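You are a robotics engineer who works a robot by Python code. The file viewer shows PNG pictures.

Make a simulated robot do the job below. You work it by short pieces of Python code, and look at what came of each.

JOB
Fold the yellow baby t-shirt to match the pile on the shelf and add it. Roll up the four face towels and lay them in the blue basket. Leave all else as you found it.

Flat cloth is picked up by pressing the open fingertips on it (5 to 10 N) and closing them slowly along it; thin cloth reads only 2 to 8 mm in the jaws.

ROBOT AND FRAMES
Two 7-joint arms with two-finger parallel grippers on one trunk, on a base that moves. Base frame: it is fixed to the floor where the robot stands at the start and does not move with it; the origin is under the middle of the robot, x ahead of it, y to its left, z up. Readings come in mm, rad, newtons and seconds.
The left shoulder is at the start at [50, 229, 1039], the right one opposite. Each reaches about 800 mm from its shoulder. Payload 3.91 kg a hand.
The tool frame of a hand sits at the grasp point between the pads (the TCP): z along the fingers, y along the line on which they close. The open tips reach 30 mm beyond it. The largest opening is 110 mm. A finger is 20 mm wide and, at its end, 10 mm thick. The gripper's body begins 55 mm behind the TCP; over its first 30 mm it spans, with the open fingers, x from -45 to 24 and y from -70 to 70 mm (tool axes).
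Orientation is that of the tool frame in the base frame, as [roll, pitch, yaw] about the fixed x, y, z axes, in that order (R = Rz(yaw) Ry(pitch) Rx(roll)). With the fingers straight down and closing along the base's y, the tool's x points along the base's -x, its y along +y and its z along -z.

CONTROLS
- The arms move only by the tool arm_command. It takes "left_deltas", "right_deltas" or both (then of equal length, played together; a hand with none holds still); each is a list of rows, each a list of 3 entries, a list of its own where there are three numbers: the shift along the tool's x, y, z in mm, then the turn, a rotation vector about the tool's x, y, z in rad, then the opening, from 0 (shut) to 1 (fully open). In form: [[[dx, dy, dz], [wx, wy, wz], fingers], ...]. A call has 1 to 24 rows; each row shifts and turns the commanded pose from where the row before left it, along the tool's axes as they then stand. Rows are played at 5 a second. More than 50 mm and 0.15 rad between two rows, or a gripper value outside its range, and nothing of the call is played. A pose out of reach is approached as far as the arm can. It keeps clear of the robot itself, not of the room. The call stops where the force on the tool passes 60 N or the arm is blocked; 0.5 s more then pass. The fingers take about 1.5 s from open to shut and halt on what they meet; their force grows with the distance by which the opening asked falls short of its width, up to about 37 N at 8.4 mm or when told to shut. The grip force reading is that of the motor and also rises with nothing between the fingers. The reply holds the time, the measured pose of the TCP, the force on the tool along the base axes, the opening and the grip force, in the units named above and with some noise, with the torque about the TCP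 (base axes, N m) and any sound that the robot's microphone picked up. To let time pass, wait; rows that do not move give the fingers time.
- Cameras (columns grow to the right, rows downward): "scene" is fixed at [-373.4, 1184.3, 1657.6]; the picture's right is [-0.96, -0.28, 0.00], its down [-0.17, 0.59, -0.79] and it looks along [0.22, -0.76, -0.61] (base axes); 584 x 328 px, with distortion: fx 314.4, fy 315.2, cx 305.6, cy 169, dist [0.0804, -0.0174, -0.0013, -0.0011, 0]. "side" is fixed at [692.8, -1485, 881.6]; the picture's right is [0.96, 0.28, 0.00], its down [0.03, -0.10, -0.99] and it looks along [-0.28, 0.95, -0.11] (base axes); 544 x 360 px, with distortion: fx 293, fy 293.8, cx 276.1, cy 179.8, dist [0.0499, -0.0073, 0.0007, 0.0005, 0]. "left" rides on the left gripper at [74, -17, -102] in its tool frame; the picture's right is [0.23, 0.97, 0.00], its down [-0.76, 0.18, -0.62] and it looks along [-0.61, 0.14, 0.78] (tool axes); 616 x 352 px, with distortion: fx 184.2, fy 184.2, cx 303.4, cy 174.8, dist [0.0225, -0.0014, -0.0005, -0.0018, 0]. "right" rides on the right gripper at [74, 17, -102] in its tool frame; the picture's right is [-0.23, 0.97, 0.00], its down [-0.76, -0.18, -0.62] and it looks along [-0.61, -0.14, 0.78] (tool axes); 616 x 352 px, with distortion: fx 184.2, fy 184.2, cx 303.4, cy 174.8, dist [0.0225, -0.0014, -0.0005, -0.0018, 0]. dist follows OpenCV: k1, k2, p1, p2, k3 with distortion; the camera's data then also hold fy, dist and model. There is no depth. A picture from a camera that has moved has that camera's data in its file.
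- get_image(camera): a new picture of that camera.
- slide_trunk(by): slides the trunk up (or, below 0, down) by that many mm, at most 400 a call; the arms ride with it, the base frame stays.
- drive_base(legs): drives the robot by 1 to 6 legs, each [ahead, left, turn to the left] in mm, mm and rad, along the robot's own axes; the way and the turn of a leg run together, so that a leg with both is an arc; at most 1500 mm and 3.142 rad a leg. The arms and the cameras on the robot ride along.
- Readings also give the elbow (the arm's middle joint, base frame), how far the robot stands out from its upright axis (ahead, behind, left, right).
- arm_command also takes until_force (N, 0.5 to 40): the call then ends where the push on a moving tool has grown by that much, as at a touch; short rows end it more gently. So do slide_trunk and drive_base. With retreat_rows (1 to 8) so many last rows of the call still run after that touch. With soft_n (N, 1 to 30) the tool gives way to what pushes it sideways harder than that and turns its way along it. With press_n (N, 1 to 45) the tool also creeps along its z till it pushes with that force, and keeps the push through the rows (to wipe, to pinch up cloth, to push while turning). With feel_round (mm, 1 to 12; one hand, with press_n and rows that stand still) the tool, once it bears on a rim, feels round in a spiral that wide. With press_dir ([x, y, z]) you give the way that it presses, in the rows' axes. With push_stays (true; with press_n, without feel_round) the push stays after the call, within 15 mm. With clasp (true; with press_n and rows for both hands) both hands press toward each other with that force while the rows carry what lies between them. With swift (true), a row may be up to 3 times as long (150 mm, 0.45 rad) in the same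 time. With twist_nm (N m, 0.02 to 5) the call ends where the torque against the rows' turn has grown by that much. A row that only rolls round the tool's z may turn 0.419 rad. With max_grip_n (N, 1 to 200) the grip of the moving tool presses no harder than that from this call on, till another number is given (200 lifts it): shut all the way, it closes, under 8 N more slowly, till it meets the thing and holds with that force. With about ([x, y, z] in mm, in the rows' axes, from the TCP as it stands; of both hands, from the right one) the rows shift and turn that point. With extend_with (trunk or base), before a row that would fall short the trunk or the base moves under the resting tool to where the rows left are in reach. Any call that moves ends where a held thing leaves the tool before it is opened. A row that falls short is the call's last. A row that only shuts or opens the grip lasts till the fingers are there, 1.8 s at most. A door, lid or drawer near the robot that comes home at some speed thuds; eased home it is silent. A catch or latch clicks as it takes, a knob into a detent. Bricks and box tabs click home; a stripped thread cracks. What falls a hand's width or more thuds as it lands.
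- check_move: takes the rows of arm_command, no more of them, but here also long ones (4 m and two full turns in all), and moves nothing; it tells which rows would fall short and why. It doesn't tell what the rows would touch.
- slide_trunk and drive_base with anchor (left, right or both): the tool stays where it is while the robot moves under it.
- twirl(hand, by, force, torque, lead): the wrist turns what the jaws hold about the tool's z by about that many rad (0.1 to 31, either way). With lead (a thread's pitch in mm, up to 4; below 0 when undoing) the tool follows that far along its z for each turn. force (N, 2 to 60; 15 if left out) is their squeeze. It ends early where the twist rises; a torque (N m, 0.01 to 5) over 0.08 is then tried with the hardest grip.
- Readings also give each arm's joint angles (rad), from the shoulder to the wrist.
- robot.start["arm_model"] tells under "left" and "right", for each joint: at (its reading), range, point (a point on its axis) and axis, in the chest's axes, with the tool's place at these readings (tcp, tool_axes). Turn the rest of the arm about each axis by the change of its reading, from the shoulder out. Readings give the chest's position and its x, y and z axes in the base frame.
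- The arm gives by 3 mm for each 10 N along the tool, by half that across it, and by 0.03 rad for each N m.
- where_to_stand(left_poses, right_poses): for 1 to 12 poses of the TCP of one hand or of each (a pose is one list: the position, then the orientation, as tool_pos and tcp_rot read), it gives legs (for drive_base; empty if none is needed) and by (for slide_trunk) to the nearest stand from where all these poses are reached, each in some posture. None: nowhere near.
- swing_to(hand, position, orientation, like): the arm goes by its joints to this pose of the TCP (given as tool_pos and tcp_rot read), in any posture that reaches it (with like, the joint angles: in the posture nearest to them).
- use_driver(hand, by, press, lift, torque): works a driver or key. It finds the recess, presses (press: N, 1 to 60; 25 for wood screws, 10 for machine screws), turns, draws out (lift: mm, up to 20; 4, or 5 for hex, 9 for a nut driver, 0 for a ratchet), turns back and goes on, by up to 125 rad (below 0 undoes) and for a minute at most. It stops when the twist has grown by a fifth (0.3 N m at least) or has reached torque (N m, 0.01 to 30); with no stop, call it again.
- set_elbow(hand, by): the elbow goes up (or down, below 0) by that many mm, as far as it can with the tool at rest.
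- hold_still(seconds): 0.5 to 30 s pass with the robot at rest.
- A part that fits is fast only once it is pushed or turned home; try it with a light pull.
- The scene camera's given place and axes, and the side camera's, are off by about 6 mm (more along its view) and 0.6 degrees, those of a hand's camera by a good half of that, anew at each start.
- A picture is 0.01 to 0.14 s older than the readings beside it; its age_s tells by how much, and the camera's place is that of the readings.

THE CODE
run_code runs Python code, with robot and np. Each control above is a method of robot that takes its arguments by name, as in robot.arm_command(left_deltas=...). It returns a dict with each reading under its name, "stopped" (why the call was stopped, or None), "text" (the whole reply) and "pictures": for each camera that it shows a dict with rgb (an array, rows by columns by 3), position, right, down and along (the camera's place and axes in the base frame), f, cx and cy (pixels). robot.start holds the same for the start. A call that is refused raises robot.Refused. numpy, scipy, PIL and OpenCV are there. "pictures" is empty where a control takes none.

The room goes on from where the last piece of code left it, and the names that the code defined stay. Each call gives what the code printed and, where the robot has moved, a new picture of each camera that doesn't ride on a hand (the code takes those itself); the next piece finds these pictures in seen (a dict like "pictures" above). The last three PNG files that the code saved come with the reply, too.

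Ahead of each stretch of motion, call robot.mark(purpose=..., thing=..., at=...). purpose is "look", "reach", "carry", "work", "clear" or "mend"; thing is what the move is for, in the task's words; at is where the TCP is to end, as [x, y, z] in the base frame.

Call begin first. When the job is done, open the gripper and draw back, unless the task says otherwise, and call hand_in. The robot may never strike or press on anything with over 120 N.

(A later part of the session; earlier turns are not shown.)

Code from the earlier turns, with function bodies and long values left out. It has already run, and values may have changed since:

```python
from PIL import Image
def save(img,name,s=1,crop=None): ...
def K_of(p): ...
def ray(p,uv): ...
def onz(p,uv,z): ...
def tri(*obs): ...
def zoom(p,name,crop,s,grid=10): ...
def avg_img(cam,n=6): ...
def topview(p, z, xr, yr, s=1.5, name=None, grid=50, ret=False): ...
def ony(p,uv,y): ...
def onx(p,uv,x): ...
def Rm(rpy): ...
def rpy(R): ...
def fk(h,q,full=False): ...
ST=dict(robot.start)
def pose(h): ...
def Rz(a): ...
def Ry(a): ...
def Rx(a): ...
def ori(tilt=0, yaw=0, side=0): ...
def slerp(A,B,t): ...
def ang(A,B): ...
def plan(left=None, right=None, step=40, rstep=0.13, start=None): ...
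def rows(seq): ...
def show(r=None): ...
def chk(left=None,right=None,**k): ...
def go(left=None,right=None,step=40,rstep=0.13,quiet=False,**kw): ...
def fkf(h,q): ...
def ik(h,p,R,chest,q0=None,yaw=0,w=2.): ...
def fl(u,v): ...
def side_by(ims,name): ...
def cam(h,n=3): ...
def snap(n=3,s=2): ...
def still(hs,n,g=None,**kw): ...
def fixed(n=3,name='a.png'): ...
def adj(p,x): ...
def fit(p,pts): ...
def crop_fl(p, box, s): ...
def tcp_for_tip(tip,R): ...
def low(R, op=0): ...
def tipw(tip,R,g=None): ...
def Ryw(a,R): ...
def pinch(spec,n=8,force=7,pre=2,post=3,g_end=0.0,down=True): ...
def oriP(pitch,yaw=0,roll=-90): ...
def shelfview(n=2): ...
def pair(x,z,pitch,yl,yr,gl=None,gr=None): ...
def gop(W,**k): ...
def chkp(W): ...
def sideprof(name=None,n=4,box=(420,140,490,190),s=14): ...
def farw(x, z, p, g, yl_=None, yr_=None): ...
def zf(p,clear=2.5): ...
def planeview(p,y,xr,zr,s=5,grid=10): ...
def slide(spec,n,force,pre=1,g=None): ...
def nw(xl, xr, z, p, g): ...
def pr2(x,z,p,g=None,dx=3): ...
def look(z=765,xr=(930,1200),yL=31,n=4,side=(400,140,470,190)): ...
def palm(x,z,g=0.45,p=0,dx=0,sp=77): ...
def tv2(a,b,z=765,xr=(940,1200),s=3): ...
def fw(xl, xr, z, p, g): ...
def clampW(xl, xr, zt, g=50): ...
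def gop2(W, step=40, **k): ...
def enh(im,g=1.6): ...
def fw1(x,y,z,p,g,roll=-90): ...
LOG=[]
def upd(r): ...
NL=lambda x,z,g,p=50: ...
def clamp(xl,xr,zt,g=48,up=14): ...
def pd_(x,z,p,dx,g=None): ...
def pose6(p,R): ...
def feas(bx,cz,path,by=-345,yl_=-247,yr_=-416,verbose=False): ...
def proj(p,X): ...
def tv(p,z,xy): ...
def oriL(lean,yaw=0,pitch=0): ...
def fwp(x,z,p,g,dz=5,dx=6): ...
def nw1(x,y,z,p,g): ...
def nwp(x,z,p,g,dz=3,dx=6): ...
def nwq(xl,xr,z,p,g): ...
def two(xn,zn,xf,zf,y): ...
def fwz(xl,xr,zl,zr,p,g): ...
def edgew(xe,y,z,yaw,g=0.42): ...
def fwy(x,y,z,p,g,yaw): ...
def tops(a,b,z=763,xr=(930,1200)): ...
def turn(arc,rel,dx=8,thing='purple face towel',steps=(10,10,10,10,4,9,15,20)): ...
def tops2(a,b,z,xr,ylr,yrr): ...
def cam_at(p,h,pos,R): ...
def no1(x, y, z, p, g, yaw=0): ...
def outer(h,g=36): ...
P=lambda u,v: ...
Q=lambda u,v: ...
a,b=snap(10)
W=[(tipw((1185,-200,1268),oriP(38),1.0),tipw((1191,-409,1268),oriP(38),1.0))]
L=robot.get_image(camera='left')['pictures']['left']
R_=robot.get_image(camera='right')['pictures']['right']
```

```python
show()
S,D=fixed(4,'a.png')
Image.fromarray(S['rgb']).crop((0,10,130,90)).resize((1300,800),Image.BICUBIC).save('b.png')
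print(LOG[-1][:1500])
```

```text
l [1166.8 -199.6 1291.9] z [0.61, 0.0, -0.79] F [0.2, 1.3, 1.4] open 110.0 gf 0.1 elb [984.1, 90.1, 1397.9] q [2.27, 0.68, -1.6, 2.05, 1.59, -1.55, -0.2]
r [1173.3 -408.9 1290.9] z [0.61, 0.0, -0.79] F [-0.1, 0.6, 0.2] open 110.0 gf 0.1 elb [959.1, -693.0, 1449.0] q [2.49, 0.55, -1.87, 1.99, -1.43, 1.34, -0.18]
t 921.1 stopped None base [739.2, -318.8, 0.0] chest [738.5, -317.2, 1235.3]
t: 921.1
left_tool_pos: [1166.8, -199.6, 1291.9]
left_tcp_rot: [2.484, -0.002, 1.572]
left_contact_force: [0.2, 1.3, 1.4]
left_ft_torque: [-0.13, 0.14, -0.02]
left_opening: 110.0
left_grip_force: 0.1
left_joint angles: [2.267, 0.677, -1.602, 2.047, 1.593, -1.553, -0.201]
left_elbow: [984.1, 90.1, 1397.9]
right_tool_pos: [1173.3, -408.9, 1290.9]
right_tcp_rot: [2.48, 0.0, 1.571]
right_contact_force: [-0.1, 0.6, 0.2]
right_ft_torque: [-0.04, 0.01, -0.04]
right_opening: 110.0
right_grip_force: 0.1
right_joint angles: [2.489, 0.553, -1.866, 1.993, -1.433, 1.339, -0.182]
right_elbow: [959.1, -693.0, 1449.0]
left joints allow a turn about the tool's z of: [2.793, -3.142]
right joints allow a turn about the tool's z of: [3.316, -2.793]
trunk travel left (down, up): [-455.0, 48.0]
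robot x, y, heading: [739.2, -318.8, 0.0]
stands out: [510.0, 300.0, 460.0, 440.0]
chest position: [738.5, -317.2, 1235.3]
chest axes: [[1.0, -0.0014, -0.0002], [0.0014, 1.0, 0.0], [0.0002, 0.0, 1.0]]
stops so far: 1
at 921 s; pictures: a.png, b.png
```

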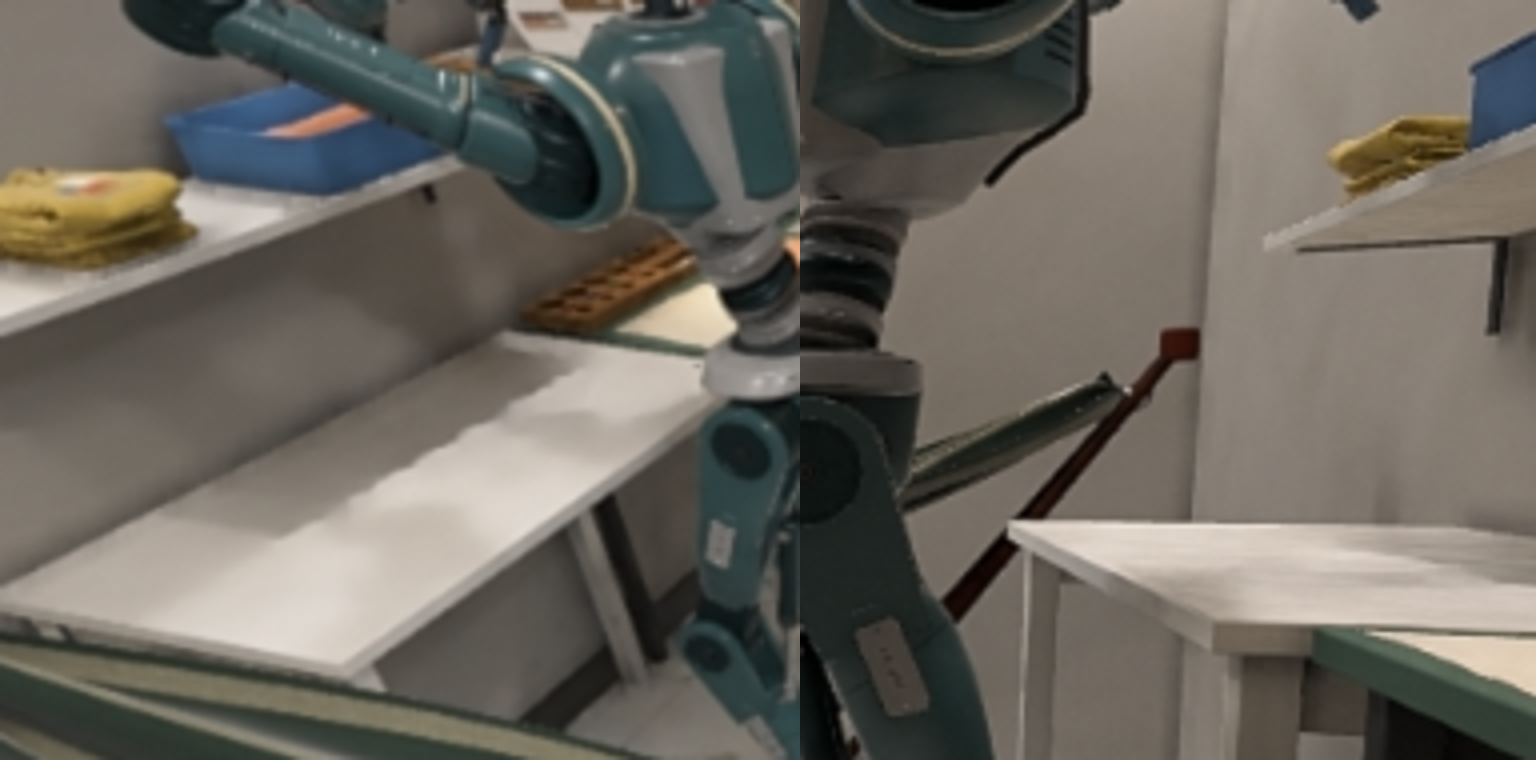

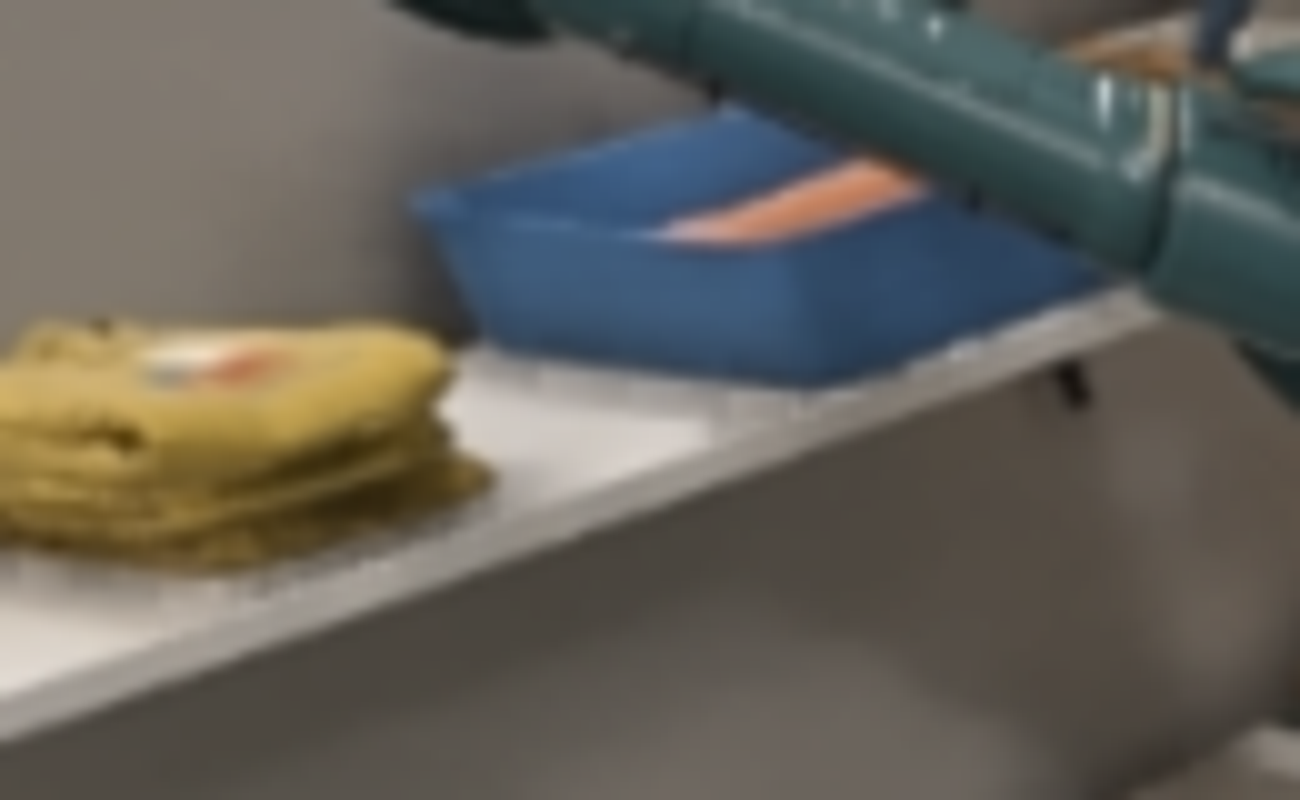

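```python
robot.mark(purpose='clear',thing='blue basket',at=[1007,-409,1291])
r=upd(robot.drive_base(legs=[[-166,0,0]]))
show()
L=robot.get_image(camera='left')['pictures']['left'];R_=robot.get_image(camera='right')['pictures']['right']
Image.fromarray(L['rgb']).resize((1232,704),Image.BICUBIC).save('l.png')
Image.fromarray(R_['rgb']).resize((1232,704),Image.BICUBIC).save('r.png')
S,D=fixed(3,'a.png')
```

```text
l [1002.3 -200.2 1292.1] z [0.61, 0.0, -0.79] F [0.3, 0.9, 1.6] open 110.0 gf 0.0 elb [819.9, 90.1, 1398.0] q [2.27, 0.68, -1.6, 2.04, 1.6, -1.55, -0.2]
r [1008.5 -409.4 1290.5] z [0.61, -0.0, -0.79] F [0.2, 0.5, -0.1] open 110.0 gf 0.0 elb [793.0, -693.1, 1449.0] q [2.49, 0.55, -1.87, 1.99, -1.43, 1.34, -0.18]
t 923.1 stopped None base [569.7, -316.2, -0.007] chest [573.5, -317.0, 1235.2]
at 923 s; pictures: scene, side, l.png, r.png, a.png
```

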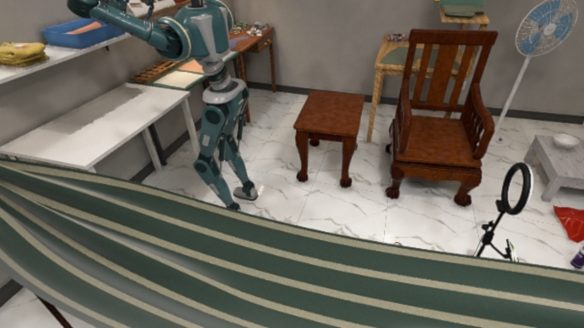

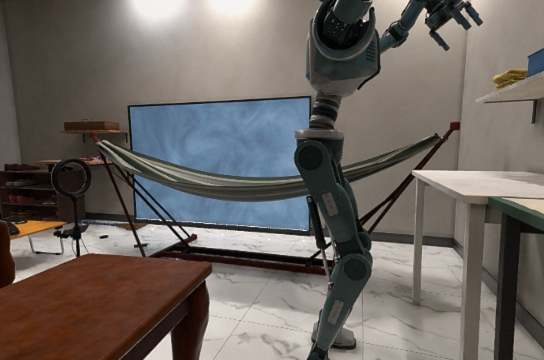

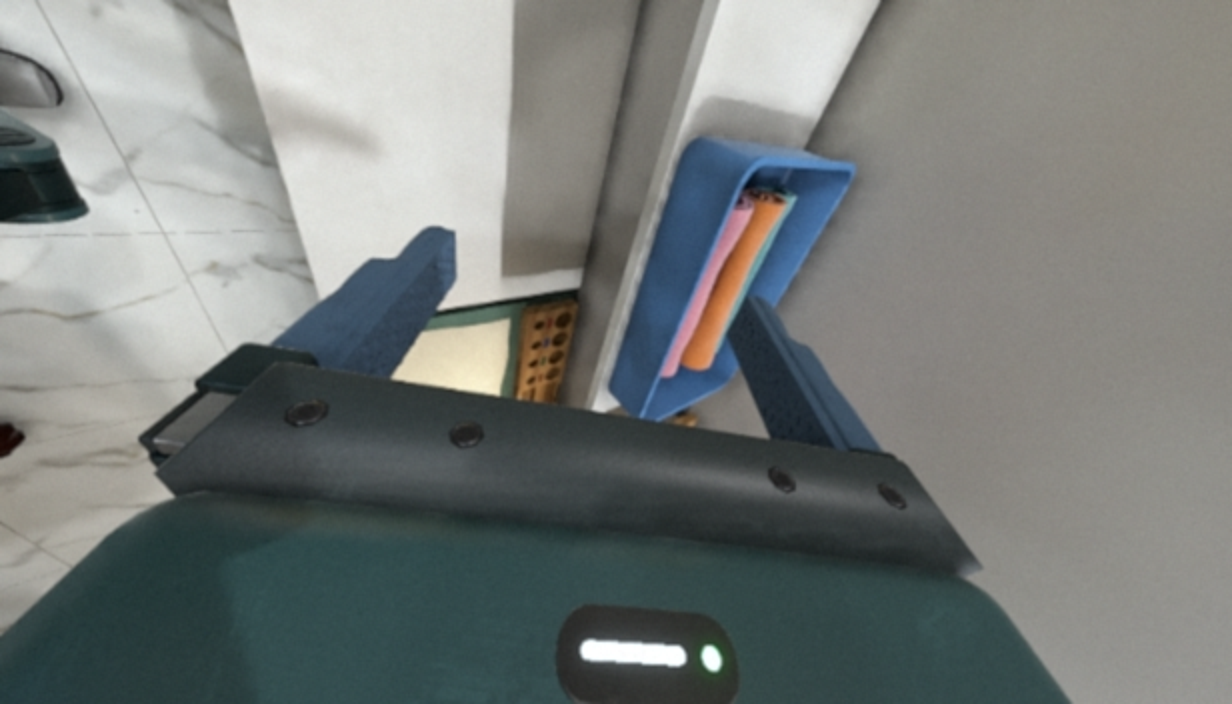

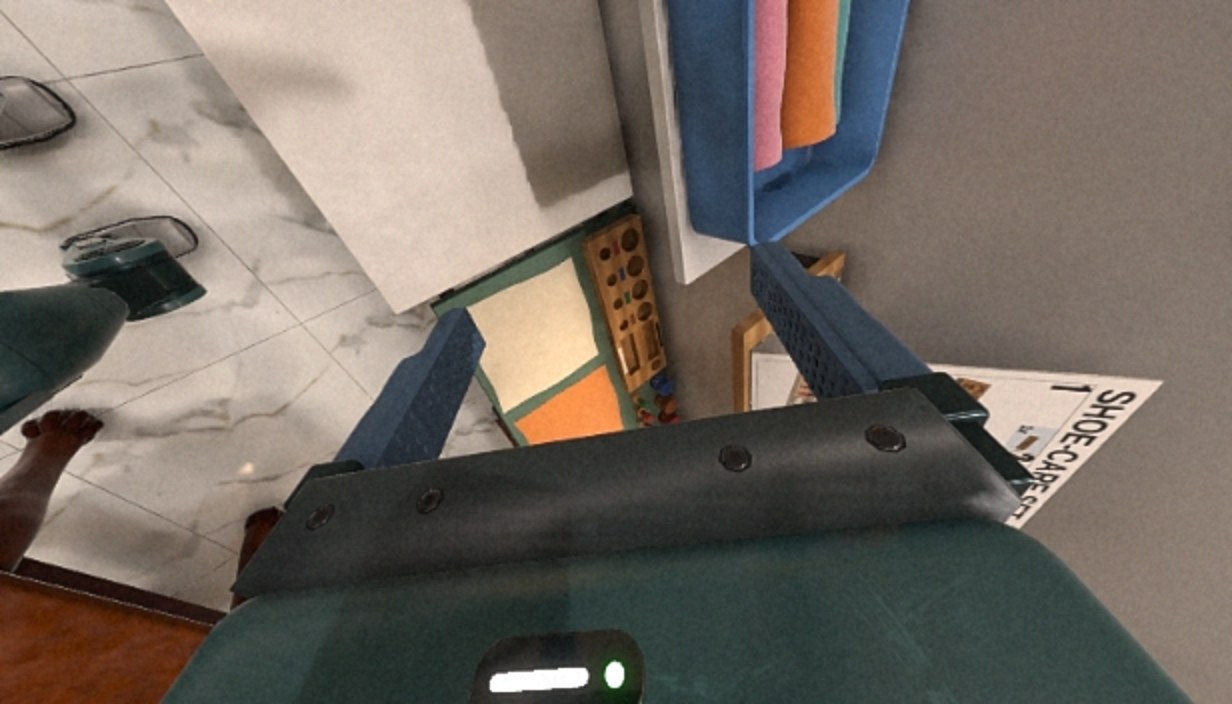

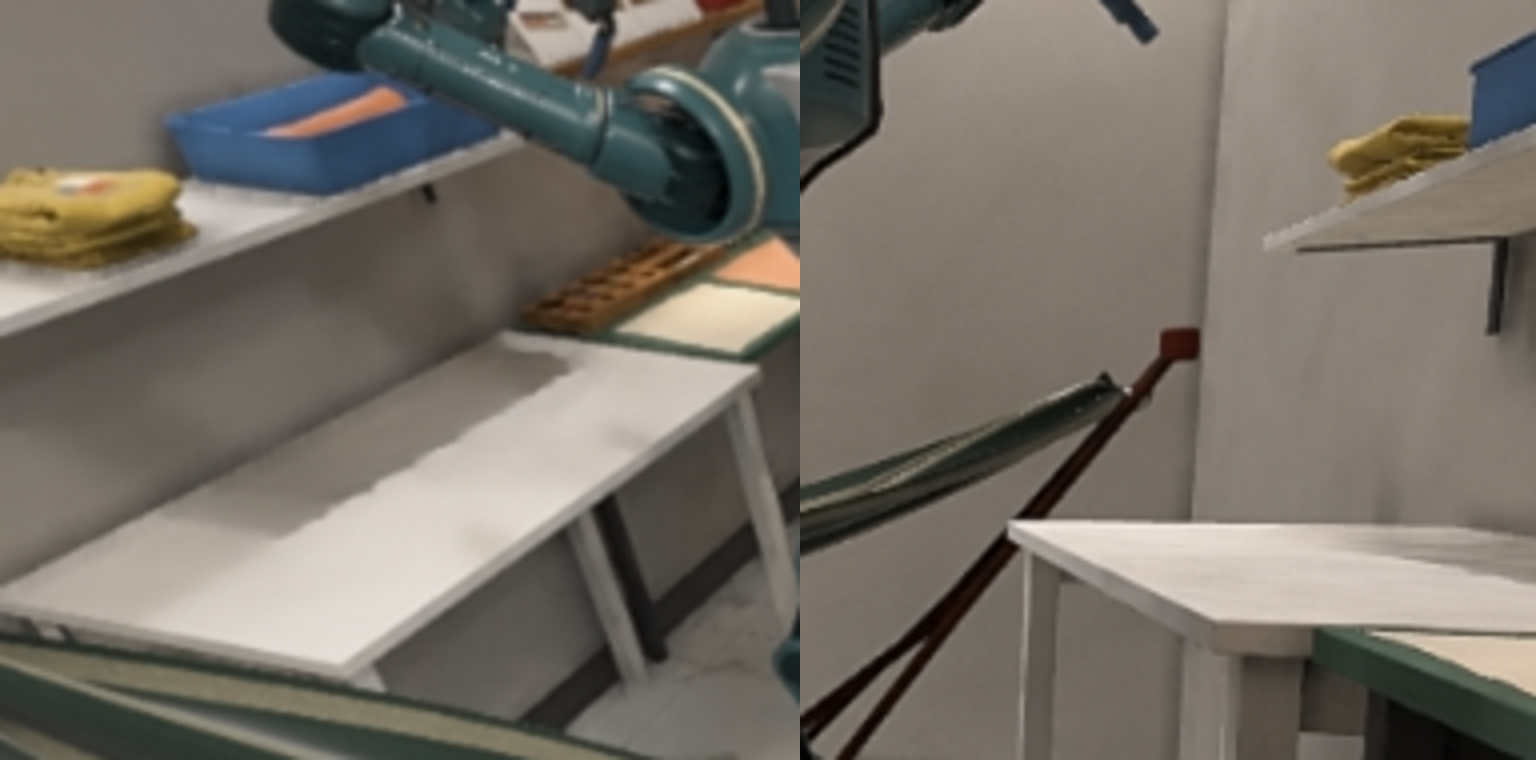

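Request:
hand_in()

```text
Handed in.
```

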